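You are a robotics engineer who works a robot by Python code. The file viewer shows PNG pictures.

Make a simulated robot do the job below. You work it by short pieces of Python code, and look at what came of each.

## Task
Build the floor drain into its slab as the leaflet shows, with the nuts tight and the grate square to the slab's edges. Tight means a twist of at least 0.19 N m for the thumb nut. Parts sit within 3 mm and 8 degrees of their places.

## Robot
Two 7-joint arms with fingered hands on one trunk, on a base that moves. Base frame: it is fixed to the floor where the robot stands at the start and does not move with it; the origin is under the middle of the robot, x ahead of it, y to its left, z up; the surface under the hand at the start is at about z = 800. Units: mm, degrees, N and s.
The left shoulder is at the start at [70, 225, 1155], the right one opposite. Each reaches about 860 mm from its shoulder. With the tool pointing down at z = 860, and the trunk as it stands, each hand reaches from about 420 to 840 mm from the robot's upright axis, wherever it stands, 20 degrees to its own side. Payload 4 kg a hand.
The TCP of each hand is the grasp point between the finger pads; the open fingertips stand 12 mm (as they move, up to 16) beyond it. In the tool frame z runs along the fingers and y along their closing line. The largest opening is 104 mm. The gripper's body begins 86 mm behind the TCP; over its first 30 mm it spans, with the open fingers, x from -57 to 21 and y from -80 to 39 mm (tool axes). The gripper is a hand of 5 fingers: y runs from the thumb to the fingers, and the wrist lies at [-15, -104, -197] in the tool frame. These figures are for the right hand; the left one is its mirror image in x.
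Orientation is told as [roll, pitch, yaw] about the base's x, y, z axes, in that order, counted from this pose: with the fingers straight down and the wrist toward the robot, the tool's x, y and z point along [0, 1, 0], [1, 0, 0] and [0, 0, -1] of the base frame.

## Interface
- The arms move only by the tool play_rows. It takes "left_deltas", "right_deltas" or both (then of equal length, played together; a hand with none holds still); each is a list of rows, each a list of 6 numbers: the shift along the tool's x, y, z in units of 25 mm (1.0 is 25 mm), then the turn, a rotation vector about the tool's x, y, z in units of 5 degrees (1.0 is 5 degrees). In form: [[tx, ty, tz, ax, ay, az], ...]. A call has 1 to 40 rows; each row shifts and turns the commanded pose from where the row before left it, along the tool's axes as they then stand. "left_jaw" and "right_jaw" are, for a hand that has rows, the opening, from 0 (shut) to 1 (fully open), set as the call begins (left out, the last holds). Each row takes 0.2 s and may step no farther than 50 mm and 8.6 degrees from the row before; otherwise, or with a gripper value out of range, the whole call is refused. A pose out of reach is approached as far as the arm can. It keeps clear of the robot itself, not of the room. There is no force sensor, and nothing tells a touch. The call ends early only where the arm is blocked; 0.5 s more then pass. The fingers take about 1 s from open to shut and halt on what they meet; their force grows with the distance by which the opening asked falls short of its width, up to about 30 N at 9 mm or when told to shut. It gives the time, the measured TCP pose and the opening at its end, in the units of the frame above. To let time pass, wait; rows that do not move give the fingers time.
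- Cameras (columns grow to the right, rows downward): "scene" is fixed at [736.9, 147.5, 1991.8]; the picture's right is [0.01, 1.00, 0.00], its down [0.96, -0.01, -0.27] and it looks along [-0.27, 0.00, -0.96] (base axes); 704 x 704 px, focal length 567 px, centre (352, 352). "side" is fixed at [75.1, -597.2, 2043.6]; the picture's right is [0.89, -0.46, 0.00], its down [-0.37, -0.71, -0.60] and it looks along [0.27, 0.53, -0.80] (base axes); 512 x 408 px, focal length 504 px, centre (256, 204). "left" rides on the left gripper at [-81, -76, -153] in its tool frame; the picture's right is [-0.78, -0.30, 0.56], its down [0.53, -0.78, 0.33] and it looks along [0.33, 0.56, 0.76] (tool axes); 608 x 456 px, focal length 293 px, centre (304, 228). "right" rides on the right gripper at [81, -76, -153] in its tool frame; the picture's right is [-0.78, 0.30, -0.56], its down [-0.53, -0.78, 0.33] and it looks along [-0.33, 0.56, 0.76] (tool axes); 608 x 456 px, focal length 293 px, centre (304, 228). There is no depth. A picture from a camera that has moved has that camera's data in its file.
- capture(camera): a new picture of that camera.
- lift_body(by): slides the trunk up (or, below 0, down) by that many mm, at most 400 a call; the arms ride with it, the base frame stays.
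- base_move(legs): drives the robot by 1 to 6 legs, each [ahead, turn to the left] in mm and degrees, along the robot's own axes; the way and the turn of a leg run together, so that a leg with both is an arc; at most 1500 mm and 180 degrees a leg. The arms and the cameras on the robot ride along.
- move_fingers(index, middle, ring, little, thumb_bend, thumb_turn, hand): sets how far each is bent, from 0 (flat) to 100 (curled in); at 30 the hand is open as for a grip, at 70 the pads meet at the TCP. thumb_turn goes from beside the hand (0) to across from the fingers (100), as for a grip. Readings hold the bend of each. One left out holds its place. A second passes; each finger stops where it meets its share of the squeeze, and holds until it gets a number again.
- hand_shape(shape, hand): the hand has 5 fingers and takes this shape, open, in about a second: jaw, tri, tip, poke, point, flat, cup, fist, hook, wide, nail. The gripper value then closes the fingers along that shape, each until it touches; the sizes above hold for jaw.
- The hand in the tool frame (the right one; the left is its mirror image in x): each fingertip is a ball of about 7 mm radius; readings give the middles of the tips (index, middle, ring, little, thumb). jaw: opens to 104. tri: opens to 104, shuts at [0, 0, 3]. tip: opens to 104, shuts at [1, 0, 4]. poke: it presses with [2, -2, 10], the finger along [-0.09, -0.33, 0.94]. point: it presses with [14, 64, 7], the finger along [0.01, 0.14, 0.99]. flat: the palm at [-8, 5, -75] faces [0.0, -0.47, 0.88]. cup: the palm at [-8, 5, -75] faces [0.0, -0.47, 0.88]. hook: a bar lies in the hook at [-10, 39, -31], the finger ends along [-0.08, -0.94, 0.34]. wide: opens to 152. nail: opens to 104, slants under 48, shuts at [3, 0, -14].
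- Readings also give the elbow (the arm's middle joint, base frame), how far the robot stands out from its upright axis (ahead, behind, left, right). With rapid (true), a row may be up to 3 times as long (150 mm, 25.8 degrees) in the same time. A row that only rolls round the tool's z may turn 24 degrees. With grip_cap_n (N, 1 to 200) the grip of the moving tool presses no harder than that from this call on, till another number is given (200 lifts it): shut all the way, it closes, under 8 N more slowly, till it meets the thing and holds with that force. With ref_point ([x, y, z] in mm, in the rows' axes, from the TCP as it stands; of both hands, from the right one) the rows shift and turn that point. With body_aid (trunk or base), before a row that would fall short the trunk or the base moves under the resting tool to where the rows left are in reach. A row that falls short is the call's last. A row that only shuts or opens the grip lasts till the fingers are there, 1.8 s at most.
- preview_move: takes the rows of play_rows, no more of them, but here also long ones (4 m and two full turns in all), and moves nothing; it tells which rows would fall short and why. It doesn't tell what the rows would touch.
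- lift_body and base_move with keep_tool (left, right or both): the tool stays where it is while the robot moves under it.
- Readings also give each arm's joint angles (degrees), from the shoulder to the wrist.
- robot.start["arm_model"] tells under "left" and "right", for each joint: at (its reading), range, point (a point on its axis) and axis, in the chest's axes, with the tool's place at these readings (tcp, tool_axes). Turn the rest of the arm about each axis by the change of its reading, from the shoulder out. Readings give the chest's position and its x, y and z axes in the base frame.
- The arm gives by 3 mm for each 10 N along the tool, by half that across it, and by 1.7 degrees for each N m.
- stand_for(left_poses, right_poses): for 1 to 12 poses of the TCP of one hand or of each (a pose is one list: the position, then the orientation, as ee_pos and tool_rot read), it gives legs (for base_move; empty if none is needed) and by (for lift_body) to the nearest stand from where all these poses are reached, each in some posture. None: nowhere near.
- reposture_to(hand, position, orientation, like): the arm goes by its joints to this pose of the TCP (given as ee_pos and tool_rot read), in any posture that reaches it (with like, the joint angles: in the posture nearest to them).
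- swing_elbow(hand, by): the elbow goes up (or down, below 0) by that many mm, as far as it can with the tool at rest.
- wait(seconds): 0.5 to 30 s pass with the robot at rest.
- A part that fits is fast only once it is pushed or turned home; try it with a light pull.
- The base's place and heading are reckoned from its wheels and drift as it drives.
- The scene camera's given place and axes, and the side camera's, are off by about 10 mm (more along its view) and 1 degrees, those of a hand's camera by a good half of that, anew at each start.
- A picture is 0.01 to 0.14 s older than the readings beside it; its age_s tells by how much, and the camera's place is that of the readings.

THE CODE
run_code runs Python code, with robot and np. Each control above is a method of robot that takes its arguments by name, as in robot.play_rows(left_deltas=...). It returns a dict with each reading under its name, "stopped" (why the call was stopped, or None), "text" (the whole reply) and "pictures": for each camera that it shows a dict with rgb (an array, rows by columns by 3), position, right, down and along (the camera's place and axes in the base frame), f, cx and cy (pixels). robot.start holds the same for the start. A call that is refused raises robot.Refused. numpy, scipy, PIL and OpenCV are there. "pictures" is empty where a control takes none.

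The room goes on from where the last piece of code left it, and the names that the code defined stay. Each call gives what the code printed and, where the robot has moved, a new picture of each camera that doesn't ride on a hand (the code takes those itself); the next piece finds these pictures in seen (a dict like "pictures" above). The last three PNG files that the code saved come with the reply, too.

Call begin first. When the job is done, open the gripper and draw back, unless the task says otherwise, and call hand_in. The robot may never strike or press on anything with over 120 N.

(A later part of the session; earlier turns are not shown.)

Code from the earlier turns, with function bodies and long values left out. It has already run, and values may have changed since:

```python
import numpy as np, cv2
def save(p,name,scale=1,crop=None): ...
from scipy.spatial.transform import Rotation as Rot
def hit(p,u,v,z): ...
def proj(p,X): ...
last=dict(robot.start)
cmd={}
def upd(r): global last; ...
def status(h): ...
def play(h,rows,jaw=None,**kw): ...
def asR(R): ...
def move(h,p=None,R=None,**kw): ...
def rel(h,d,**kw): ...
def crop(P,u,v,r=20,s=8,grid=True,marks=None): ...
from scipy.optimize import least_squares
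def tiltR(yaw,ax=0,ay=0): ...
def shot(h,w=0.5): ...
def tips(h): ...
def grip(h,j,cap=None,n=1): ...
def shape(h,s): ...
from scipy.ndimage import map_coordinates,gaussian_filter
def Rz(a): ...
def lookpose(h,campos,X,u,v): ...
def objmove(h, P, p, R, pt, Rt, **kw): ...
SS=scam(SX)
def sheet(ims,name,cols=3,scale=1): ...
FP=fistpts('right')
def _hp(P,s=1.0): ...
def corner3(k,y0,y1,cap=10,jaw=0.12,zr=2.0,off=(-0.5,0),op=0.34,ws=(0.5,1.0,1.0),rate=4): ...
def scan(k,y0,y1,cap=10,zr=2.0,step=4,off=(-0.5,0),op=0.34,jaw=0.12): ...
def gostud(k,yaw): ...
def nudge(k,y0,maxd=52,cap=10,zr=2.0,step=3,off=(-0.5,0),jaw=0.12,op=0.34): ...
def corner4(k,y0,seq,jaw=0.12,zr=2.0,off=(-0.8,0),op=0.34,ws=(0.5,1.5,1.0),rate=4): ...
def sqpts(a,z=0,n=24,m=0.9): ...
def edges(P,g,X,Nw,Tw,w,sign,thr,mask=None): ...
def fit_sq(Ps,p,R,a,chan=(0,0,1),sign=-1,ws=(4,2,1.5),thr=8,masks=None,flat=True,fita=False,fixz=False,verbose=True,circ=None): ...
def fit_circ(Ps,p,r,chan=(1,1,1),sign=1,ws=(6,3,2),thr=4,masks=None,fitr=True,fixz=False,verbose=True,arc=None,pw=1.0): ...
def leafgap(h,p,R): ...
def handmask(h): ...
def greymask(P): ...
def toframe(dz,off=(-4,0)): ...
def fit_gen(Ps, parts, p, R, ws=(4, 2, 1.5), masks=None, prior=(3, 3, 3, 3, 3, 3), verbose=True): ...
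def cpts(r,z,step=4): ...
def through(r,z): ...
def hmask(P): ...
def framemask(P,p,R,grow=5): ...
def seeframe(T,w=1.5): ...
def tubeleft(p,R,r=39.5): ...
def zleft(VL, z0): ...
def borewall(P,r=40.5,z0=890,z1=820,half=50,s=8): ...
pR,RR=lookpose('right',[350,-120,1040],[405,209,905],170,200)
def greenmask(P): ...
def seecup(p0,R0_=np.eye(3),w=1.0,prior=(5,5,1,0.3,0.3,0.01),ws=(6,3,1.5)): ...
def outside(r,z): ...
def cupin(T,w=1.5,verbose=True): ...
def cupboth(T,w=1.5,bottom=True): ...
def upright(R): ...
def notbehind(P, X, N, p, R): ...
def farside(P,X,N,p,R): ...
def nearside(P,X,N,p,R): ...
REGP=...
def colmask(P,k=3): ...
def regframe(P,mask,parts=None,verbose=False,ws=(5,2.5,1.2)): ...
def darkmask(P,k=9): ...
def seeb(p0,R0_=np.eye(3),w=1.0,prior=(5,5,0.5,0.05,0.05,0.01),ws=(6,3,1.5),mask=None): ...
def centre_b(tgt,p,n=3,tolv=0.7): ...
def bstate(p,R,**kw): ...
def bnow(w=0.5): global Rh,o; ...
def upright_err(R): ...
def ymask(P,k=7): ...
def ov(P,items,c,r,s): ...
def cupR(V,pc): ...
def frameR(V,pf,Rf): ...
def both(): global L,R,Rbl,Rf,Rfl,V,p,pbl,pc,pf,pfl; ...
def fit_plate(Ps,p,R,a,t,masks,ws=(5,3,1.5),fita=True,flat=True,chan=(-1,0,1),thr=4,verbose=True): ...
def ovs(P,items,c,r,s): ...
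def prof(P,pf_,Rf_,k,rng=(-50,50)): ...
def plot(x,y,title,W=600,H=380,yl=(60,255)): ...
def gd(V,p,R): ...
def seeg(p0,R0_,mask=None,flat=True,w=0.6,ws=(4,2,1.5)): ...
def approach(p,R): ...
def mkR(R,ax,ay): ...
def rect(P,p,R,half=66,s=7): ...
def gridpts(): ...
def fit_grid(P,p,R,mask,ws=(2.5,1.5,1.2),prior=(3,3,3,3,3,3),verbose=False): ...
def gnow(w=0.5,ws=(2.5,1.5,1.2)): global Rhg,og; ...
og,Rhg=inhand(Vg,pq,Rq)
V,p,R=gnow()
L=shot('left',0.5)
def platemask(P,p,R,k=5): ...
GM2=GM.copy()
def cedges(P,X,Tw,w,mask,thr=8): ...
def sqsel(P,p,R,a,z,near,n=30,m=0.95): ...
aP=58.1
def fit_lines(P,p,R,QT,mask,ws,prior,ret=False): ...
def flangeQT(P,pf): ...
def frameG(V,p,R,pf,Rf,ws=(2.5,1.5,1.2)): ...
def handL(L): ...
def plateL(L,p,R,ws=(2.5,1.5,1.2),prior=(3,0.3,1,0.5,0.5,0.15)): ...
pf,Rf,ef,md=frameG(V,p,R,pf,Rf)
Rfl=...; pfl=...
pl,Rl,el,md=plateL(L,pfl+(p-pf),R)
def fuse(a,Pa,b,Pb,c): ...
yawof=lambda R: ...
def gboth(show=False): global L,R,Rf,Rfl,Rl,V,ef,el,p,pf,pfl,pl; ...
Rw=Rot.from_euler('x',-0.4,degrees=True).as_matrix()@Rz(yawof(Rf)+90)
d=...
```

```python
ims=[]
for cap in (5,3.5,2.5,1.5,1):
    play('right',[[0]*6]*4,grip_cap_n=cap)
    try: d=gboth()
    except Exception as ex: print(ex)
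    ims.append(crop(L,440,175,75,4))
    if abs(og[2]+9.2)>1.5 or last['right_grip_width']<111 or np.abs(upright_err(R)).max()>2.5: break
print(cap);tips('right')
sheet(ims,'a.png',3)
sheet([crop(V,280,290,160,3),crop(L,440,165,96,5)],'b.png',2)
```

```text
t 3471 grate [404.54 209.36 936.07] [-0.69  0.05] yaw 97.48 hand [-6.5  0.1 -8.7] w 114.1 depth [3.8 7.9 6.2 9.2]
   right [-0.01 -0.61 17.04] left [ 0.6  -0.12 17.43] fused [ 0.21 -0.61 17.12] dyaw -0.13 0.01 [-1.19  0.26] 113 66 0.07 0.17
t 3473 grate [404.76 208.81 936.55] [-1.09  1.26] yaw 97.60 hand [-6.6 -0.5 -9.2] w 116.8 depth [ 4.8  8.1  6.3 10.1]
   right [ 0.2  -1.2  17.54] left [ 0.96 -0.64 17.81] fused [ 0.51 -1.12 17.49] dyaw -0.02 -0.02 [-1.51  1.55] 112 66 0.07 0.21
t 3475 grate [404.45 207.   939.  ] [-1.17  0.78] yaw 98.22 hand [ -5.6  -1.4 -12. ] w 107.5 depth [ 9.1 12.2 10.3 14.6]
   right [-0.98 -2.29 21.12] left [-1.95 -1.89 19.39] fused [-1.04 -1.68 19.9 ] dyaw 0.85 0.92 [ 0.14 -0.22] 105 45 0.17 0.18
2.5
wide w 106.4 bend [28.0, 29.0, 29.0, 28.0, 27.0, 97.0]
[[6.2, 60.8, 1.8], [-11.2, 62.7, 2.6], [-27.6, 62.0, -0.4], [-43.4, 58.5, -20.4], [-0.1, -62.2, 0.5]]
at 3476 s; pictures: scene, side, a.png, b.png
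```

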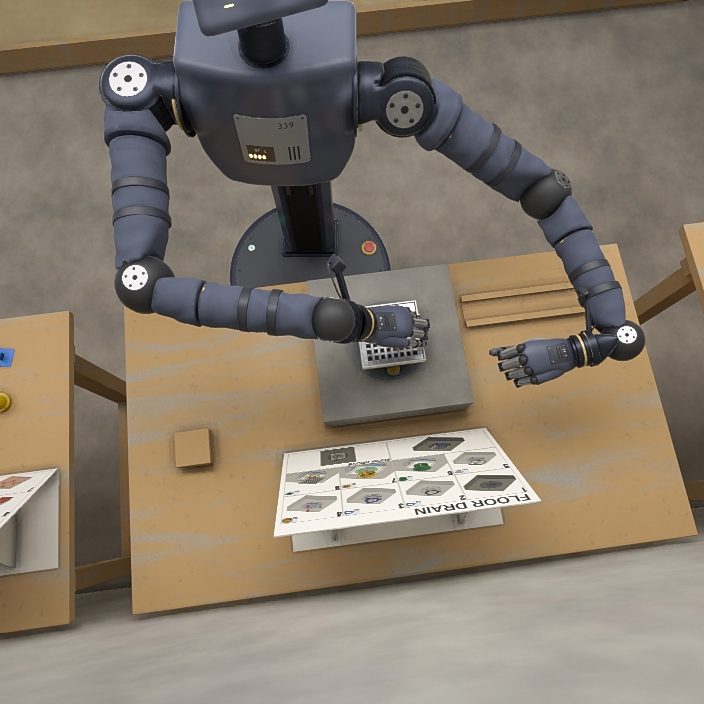

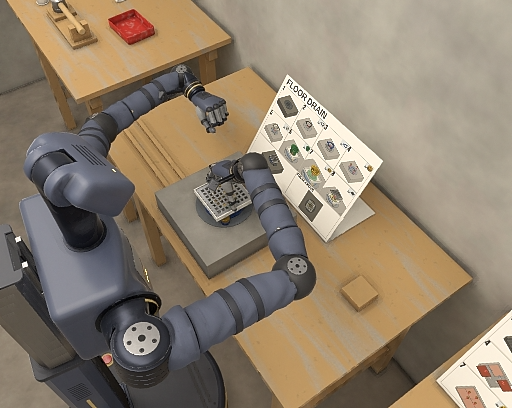

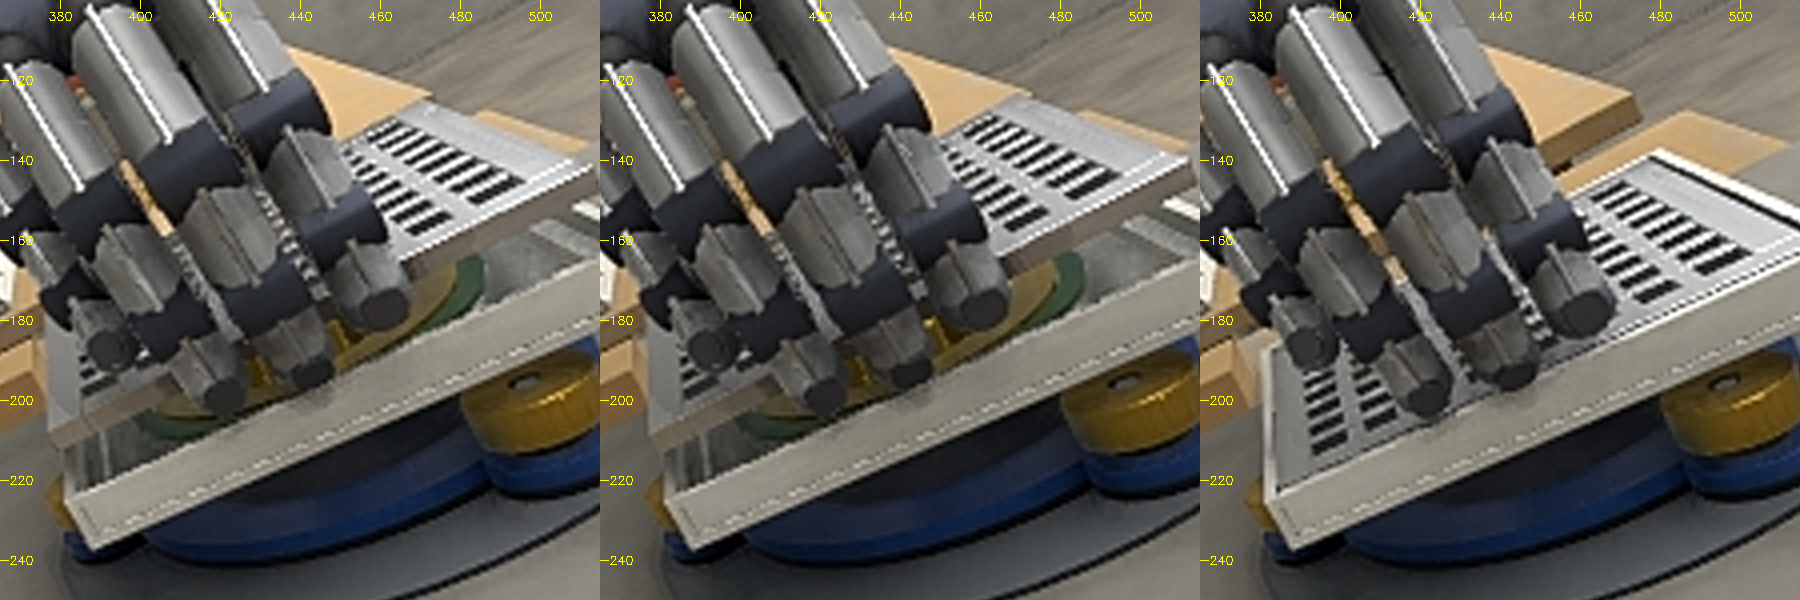

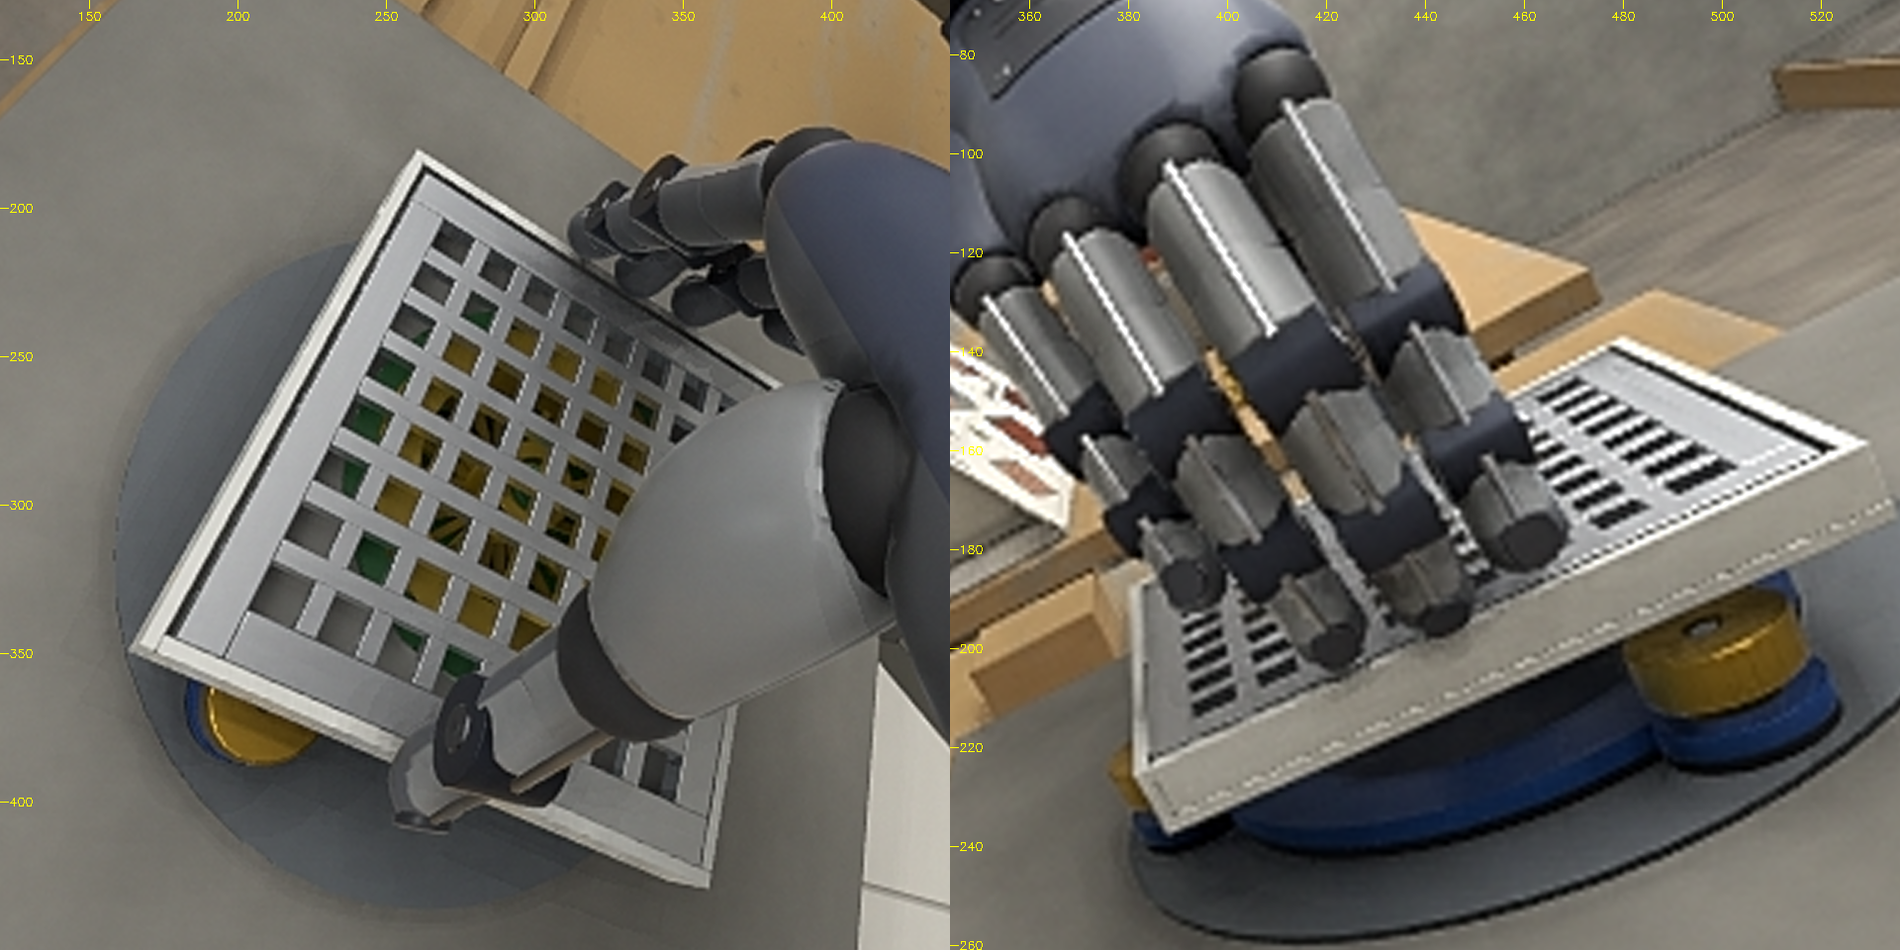

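```python
rel('right',[0,0,30],step=5)
grip('right',0.85,cap=10,n=2)
move('right',np.array([455,250,1030]),tiltR(75),tol=(8,3))
V=shot('right',0.8);L=shot('left',0.5)
pf,Rf=fit_gen([V],REGP[:1]+REGP[3:],np.array([405.2,209.8,918.0]),Rz(7.5),masks=[GM2|colmask(V)],prior=(3,3,1,0.01,0.01,1),ws=(3,2,1.2))
pq,Rq=fit_grid(V,pf,Rz(90)@Rf,GM2,verbose=True);print('grate - frame',pq-pf,upright_err(Rq))
sheet([V,L],'a.png',2)
u,v=proj(V,pf[None])[0]
sheet([crop(V,u,v,96,5),crop(L,450,185,96,5)],'b.png',2)
```

```text
right t=3477.4 pos [398.3 208.6 959.4] rot [4.8, -1.3, 97.8] err [-1.49  0.07  0.72] [-0.13 -0.33  0.21] w 106.6 stop None
right t=3485.2 pos [ 453.7  249.2 1028.3] rot [0.0, 0.0, 75.2] err [-1.3 -0.8 -1.7] [0.  0.  0.2] w 122.7 stop None
fit [405.11 209.76 917.68] [-0.   -0.    7.47] n [91, 41, 0] med 0.25
grid [405.65 208.87 917.89] [-1.37 -0.15 97.4 ] 288 0.18
grate - frame [ 0.54 -0.9   0.21] [ 0.32 -1.34]
at 3489 s; pictures: scene, side, a.png, b.png
```

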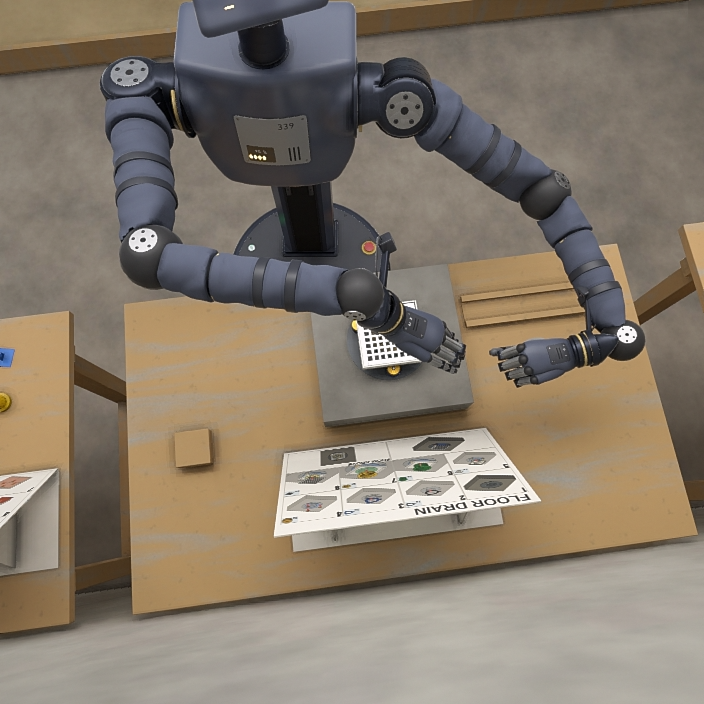

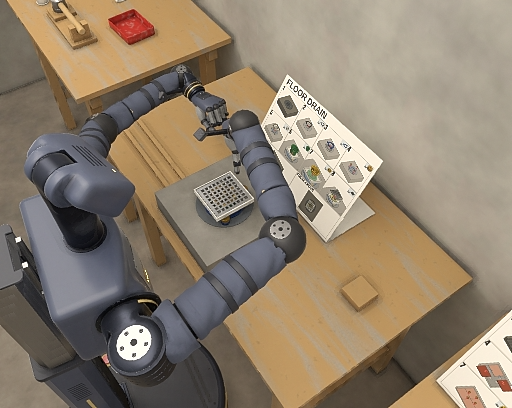

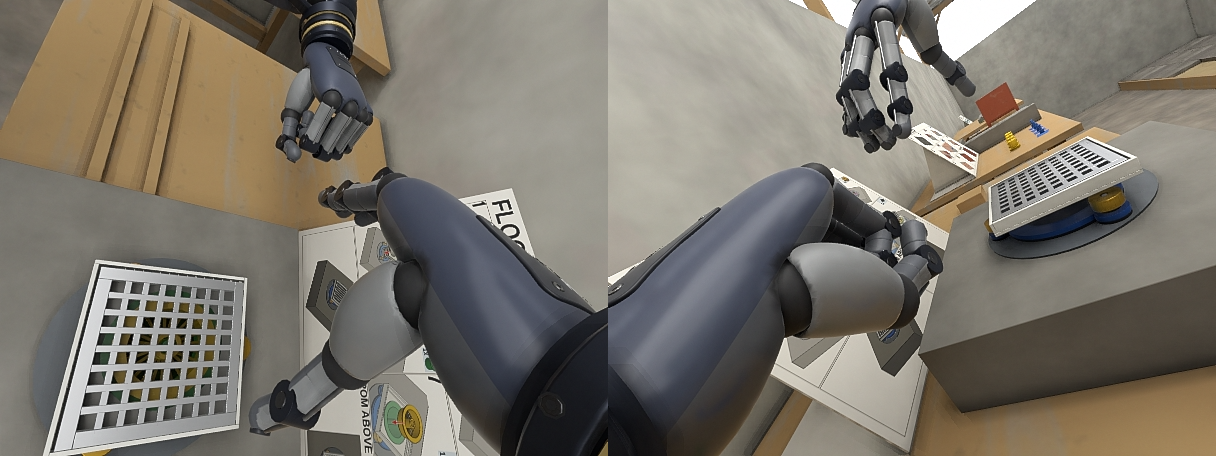

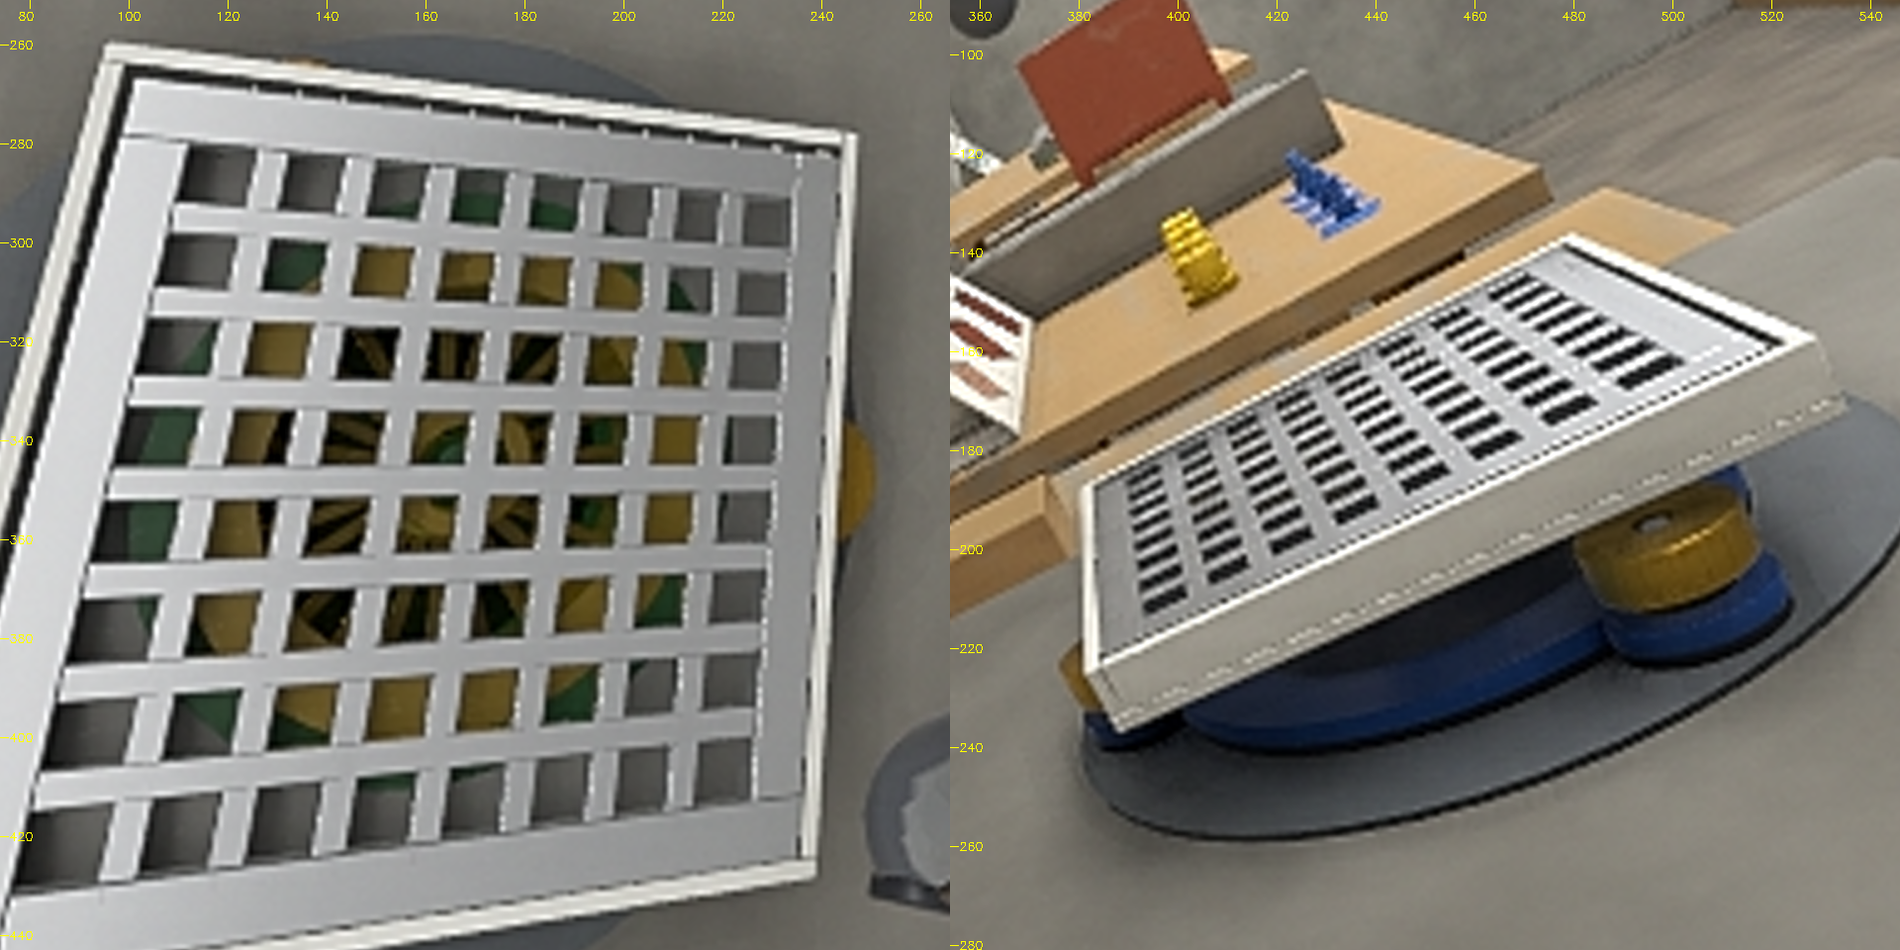

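```python
move('right',np.array([440,60,1030]),tiltR(70),tol=(8,3))
shape('right','fist')
move('right',pR,RR,tol=(8,3))
V2=shot('right',0.8)
u,v=proj(V2,pf[None])[0]
save(crop(V2,u,v+10,110,6),'a.png')
pp,RR_=lookpose('right',(330,60,1180),np.array([677,215,935]),190,200);X=pp+FP@RR_.T;print(pp,X.min(0),X.max(0))
move('right',pp,RR_,tol=(8,3))
V3=shot('right',0.8)
save(cv2.resize(np.asarray(V3['rgb']),None,fx=3,fy=3,interpolation=cv2.INTER_CUBIC),'b.png')
```

```text
right t=3492.9 pos [ 437.7   59.2 1028.6] rot [0.2, 0.0, 70.3] err [-2.3 -0.8 -1.4] [0.07 0.19 0.3 ] w 122.7 stop None
right t=3496.7 pos [462.4   9.3 964.5] rot [7.3, -40.6, 69.3] err [-2.02 -2.02 -1.96] [ 0.02  0.04 -0.12] w 0.0 stop None
[ 489.65   39.49 1080.82] [ 284.9   -91.   1065.32] [ 539.7    83.15 1245.49]
right t=3500.0 pos [ 488.8   38.2 1080.2] rot [1.2, -28.8, 21.5] err [-0.85 -1.29 -0.62] [ 0.04 -0.1  -0.08] w 0.0 stop None
at 3501 s; pictures: scene, side, a.png, b.png
```

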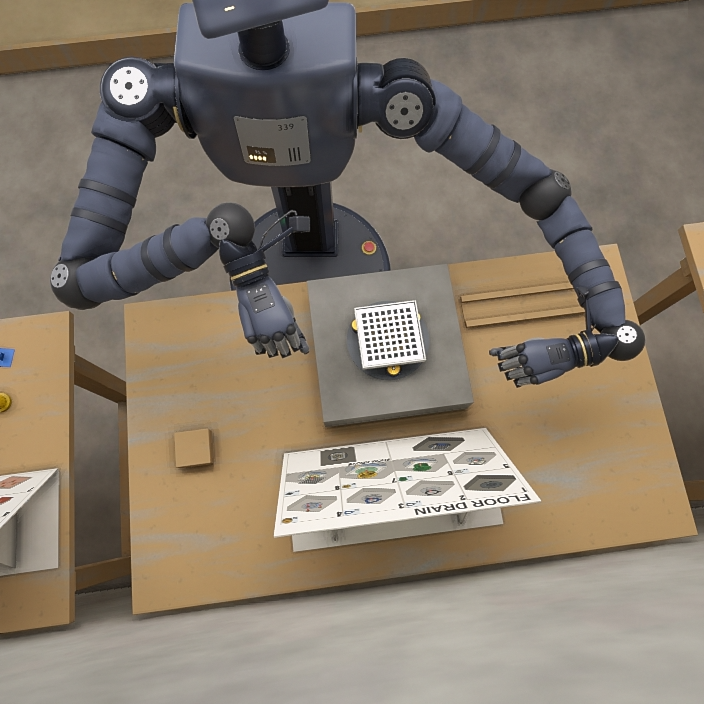

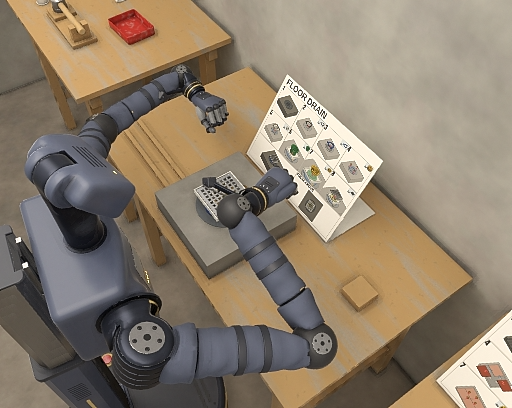

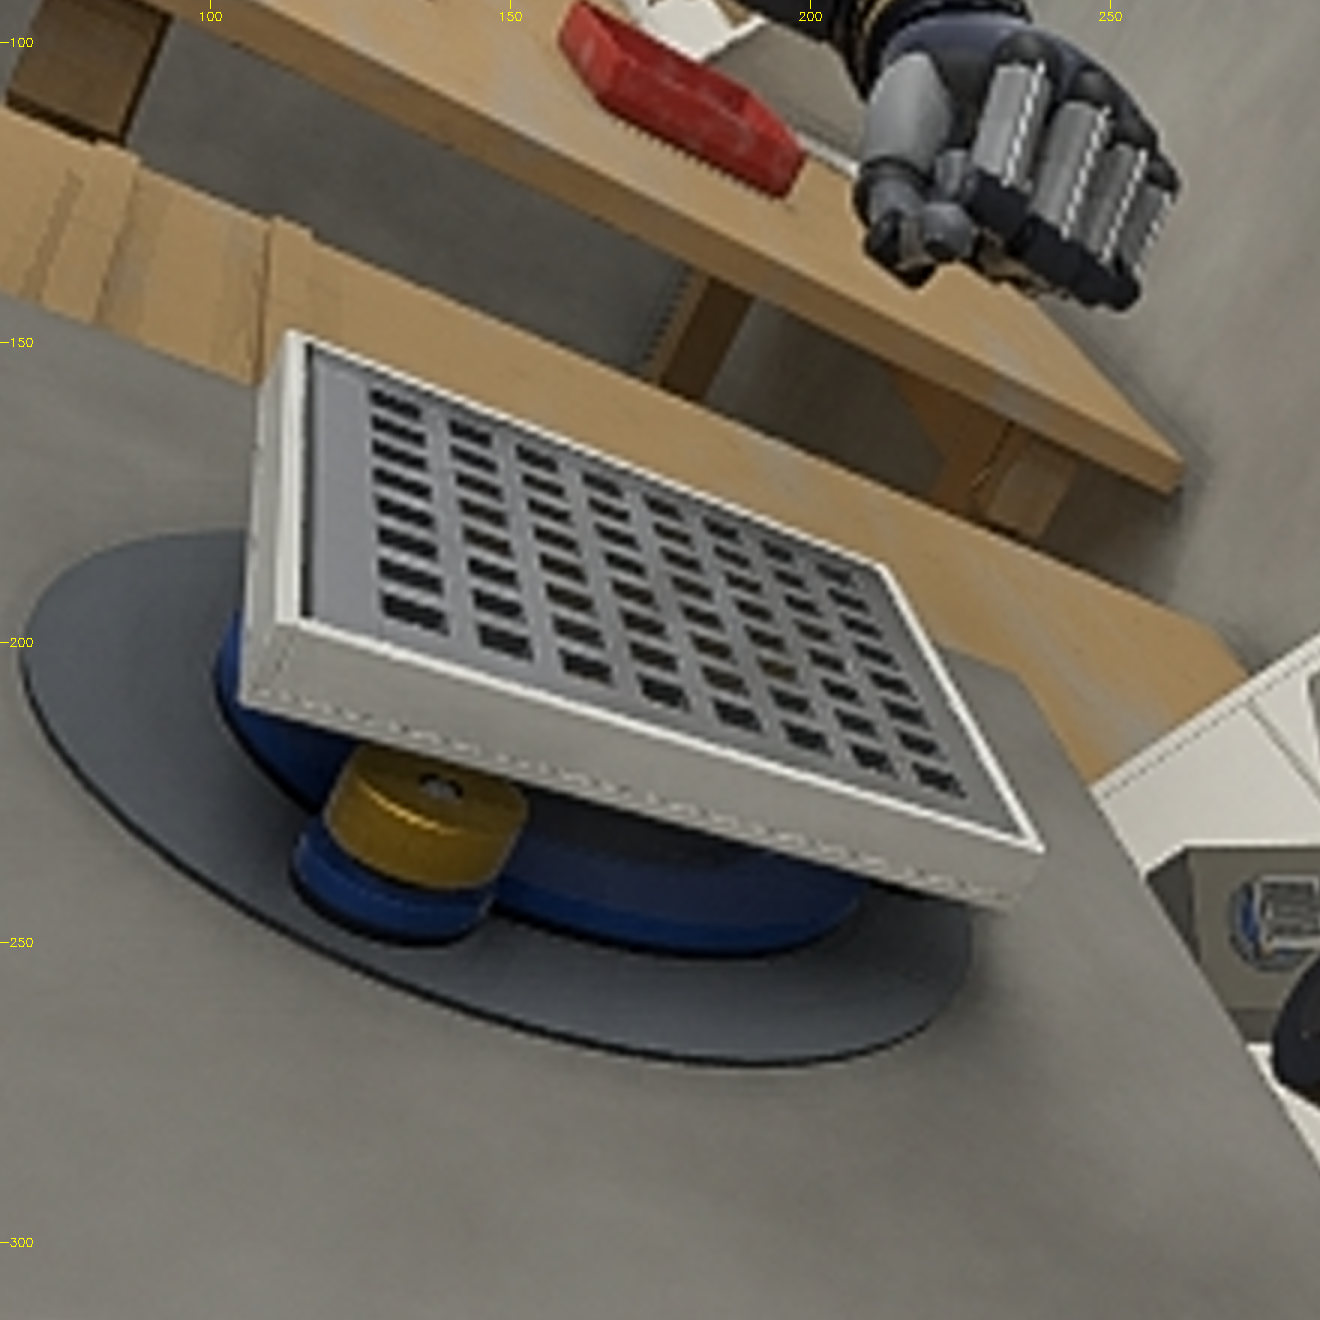

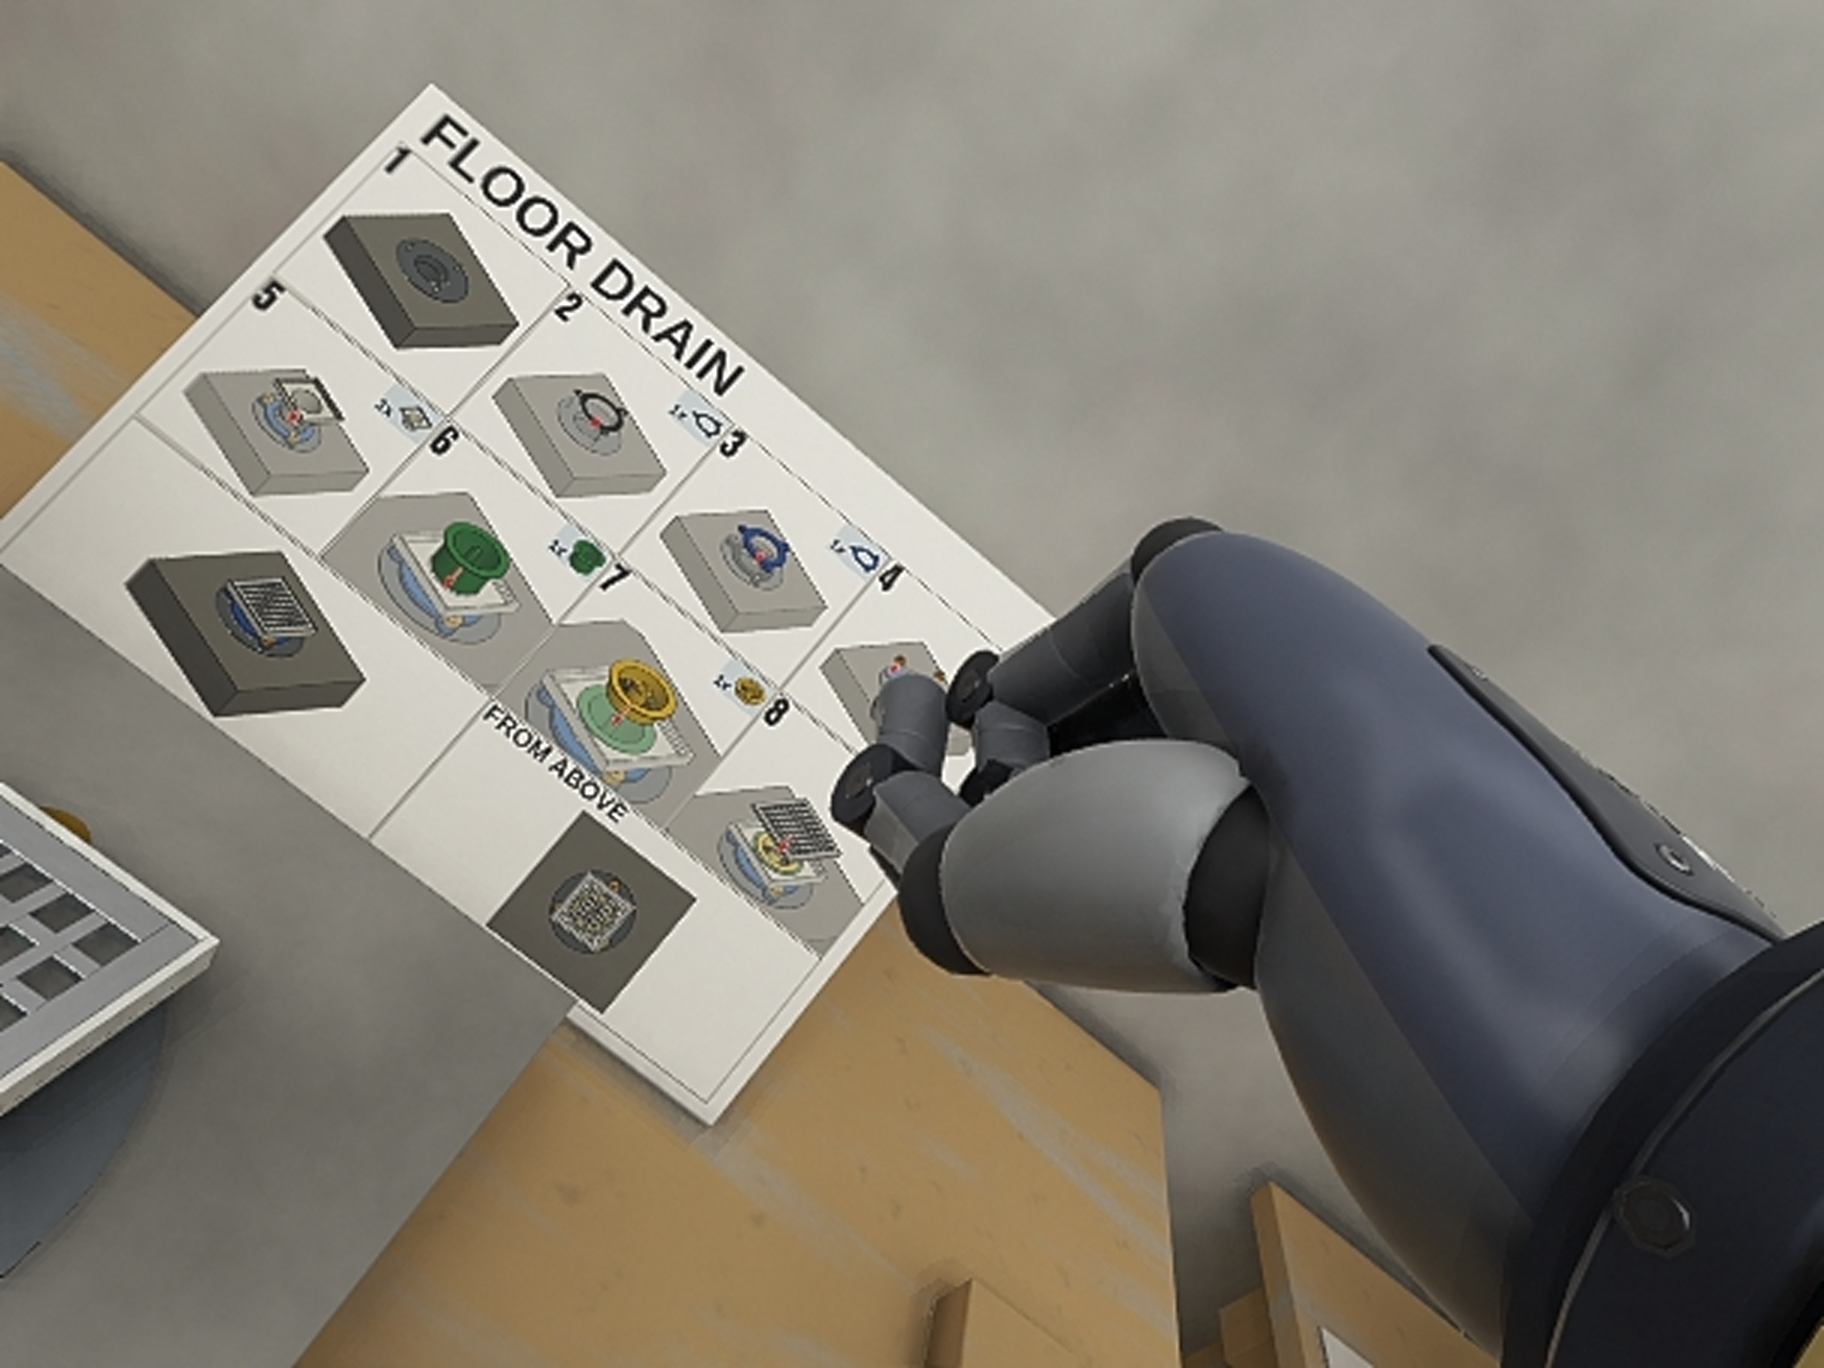

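```python
move('right',np.array([430,-220,1040]),tiltR(15),tol=(8,3))
move('left',np.array([420,540,1040]),tiltR(-25),tol=(8,3))
shape('right','jaw');shape('left','jaw')
grip('right',1.0,cap=200,n=2);grip('left',1.0,cap=200,n=2)
upd(robot.wait(seconds=3))
S=robot.capture(camera='scene')['pictures']['scene'];S2=dict(SS);S2['rgb']=S['rgb']
nomask=np.zeros((704,704),bool)
def sqfit_scene(c,z,a,yaw,ws,sides=(0,1,2,3)):
    x=np.array([c[0],c[1],yaw,a,a]);Q,N,T=sqpts(1.0,0,30,0.9);k=np.repeat(np.arange(4),30)
    f=lambda x:np.array([x[0],x[1],z])+(Q*[x[3],x[4],1])@Rz(x[2]).T
    img=np.asarray(S2['rgb']).astype(float)
    for w in ws:
        X=f(x);m=proj(S2,X);tt=proj(S2,X+T@Rz(x[2]).T)-m;n=np.stack([tt[:,1],-tt[:,0]],1);n/=np.linalg.norm(n,axis=1)[:,None]
        ss=np.arange(-w,w+.01,.25);Z=m[:,None]+ss[None,:,None]*n[:,None]
        d=np.sqrt(sum(np.gradient(gaussian_filter(map_coordinates(img[...,c_],[Z[...,1]-.5,Z[...,0]-.5],order=1),(0,2)),.25,axis=1)**2 for c_ in range(3)))
        e=m+ss[d.argmax(1)][:,None]*n
        x=least_squares(lambda x:np.einsum('ij,ij->i',proj(S2,f(x))-e,n),x,loss='soft_l1',f_scale=0.4).x
    return x,e
cs=np.array([hit(S2,u,v,874) for u,v in[(308,280),(448.5,264.5),(472.5,404),(322.5,421)]]);print(cs.round())
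xs,es=sqfit_scene(cs.mean(0),874,np.linalg.norm(cs[1]-cs[0])/2,7.5,(3,2,1.5));print('slab',xs)
cf=np.array([hit(S2,u,v,918) for u,v in[(354,306.5),(416,300),(427,361),(361.5,368.5)]])
xf,ef=sqfit_scene(cf.mean(0),918,62,7.5,(2,1.5));print('frame',xf)
save(crop(S,390,340,100,6,marks=np.vstack([es,ef])),'a.png')
status('left');status('right')
```

```text
right t=3503.5 pos [ 427.2 -222.  1037.6] rot [-0.1, -0.3, 15.3] err [-2.8 -2.  -2.4] [-0.02 -0.32  0.3 ] w 0.0 stop None
left t=3506.0 pos [ 420.3  538.1 1043.4] rot [0.0, -0.2, -24.6] err [ 0.3 -1.9  3.4] [-0.08 -0.18  0.4 ] w 0.1 stop None
[[272.  44. 874.]
 [236. 343. 874.]
 [537. 377. 874.]
 [571.  79. 874.]]
slab [403.56 211.3    7.51 151.15 150.79]
frame [403.73 212.11   7.5   62.96  62.91]
left t=3512.9 pos [ 420.6  538.1 1043. ] rot [0.0, -0.2, -24.8] err [ 0.6 -1.9  3. ] [-0.08 -0.18  0.2 ] w 97.1 stop None
right t=3512.9 pos [ 427.2 -221.7 1037.8] rot [-0.2, -0.3, 15.2] err [-2.8 -1.7 -2.2] [-0.11 -0.34  0.2 ] w 98.2 stop None
at 3514 s; pictures: scene, side, a.png
```

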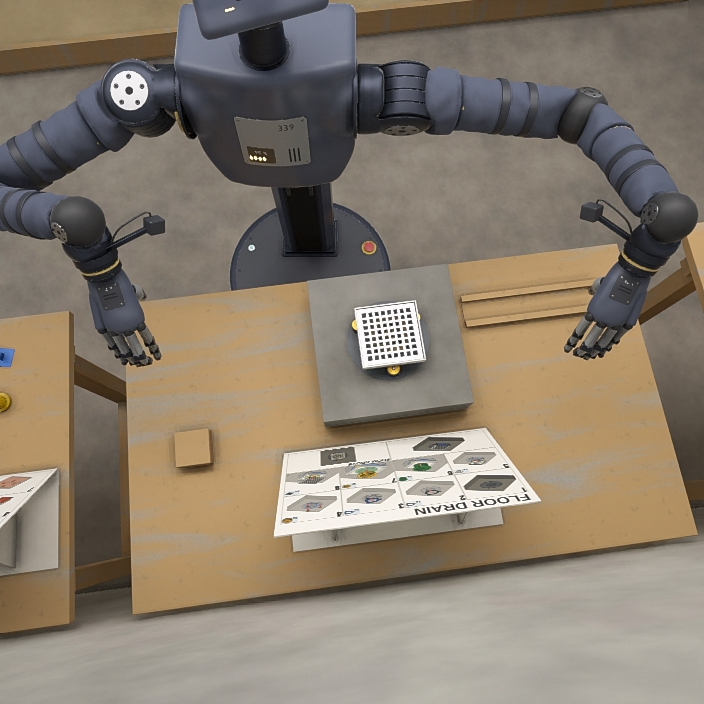

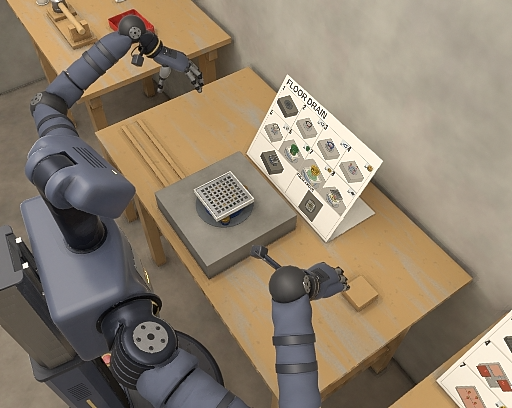

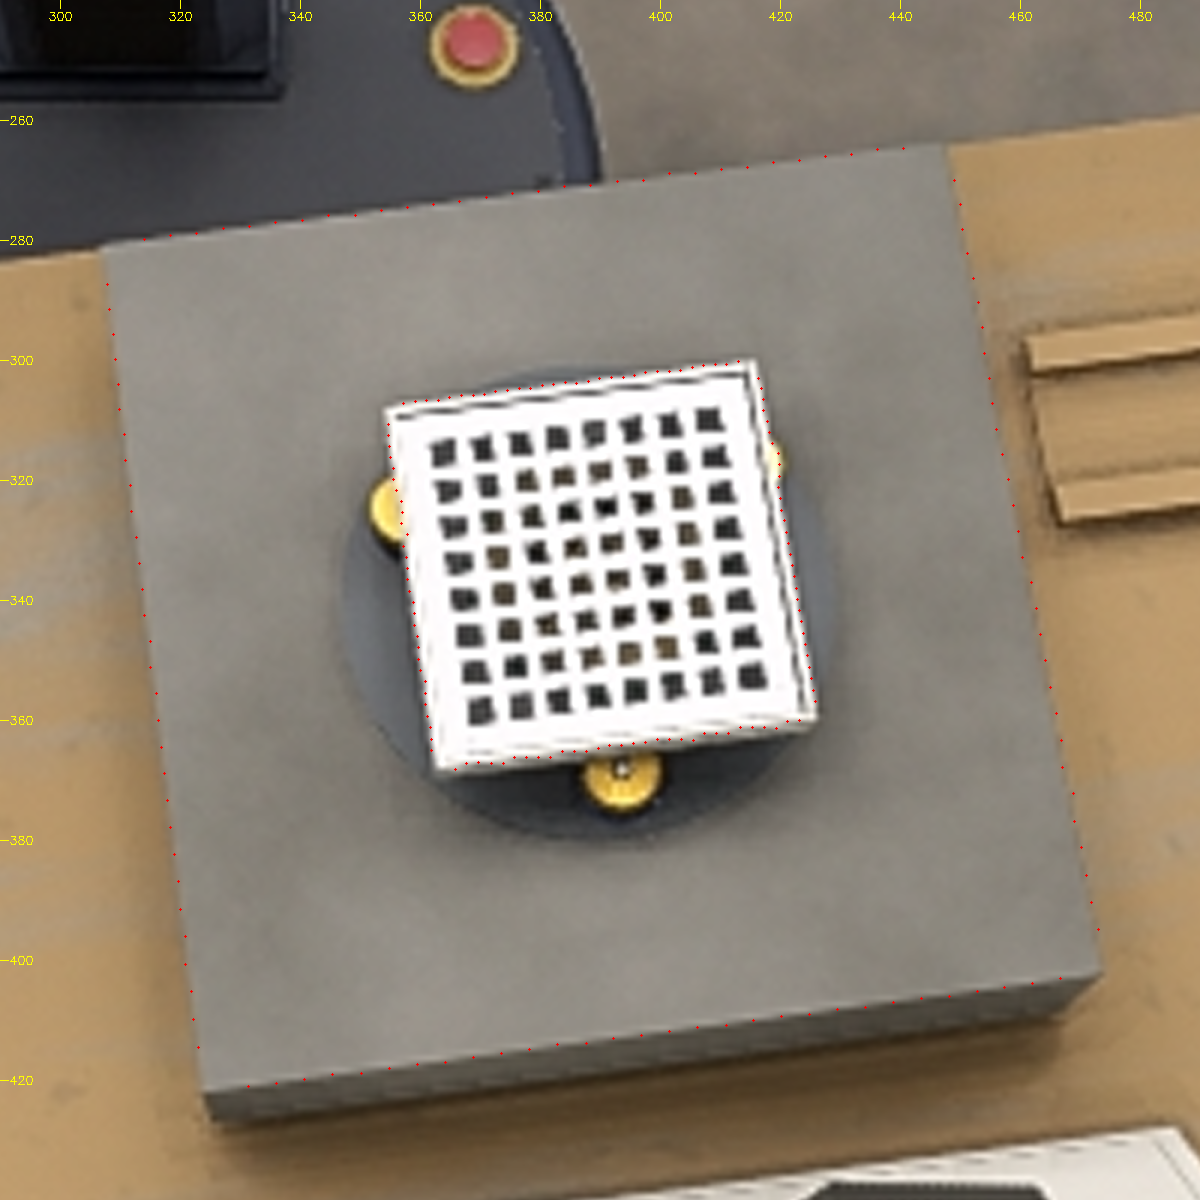

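```python
P0=robot.start['pictures'];Sd=robot.capture(camera='side')['pictures']['side']
sheet([P0['scene'],S],'a.png',2);sheet([P0['side'],Sd],'b.png',2)
```

```text
at 3516 s; pictures: a.png, b.png
```

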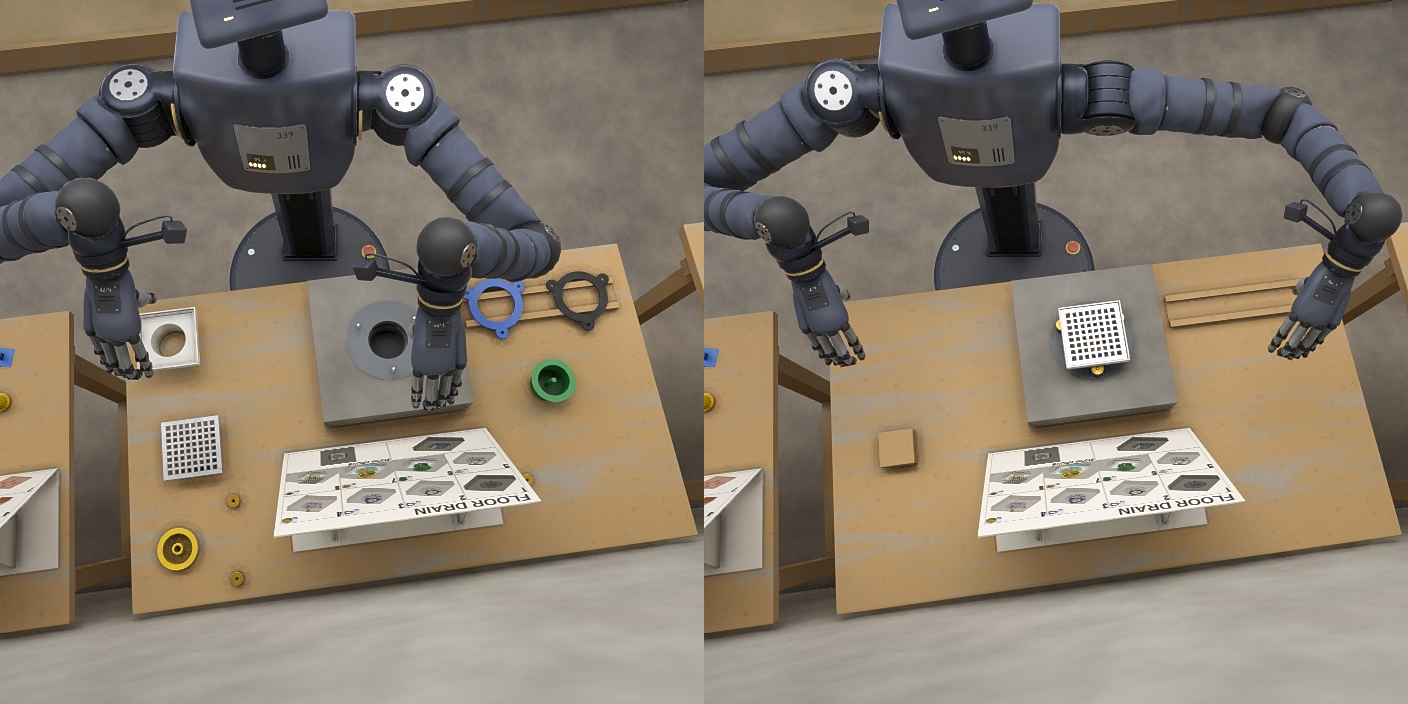

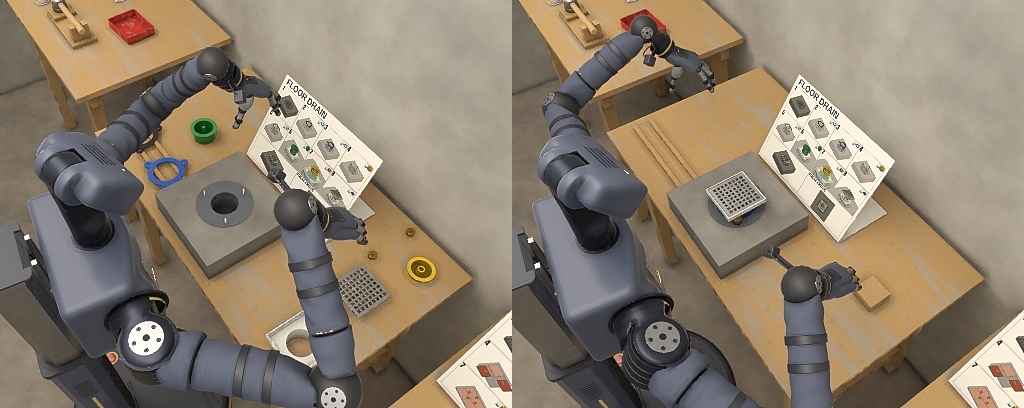

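Request:
hand_in()

```text
Handed in.
```

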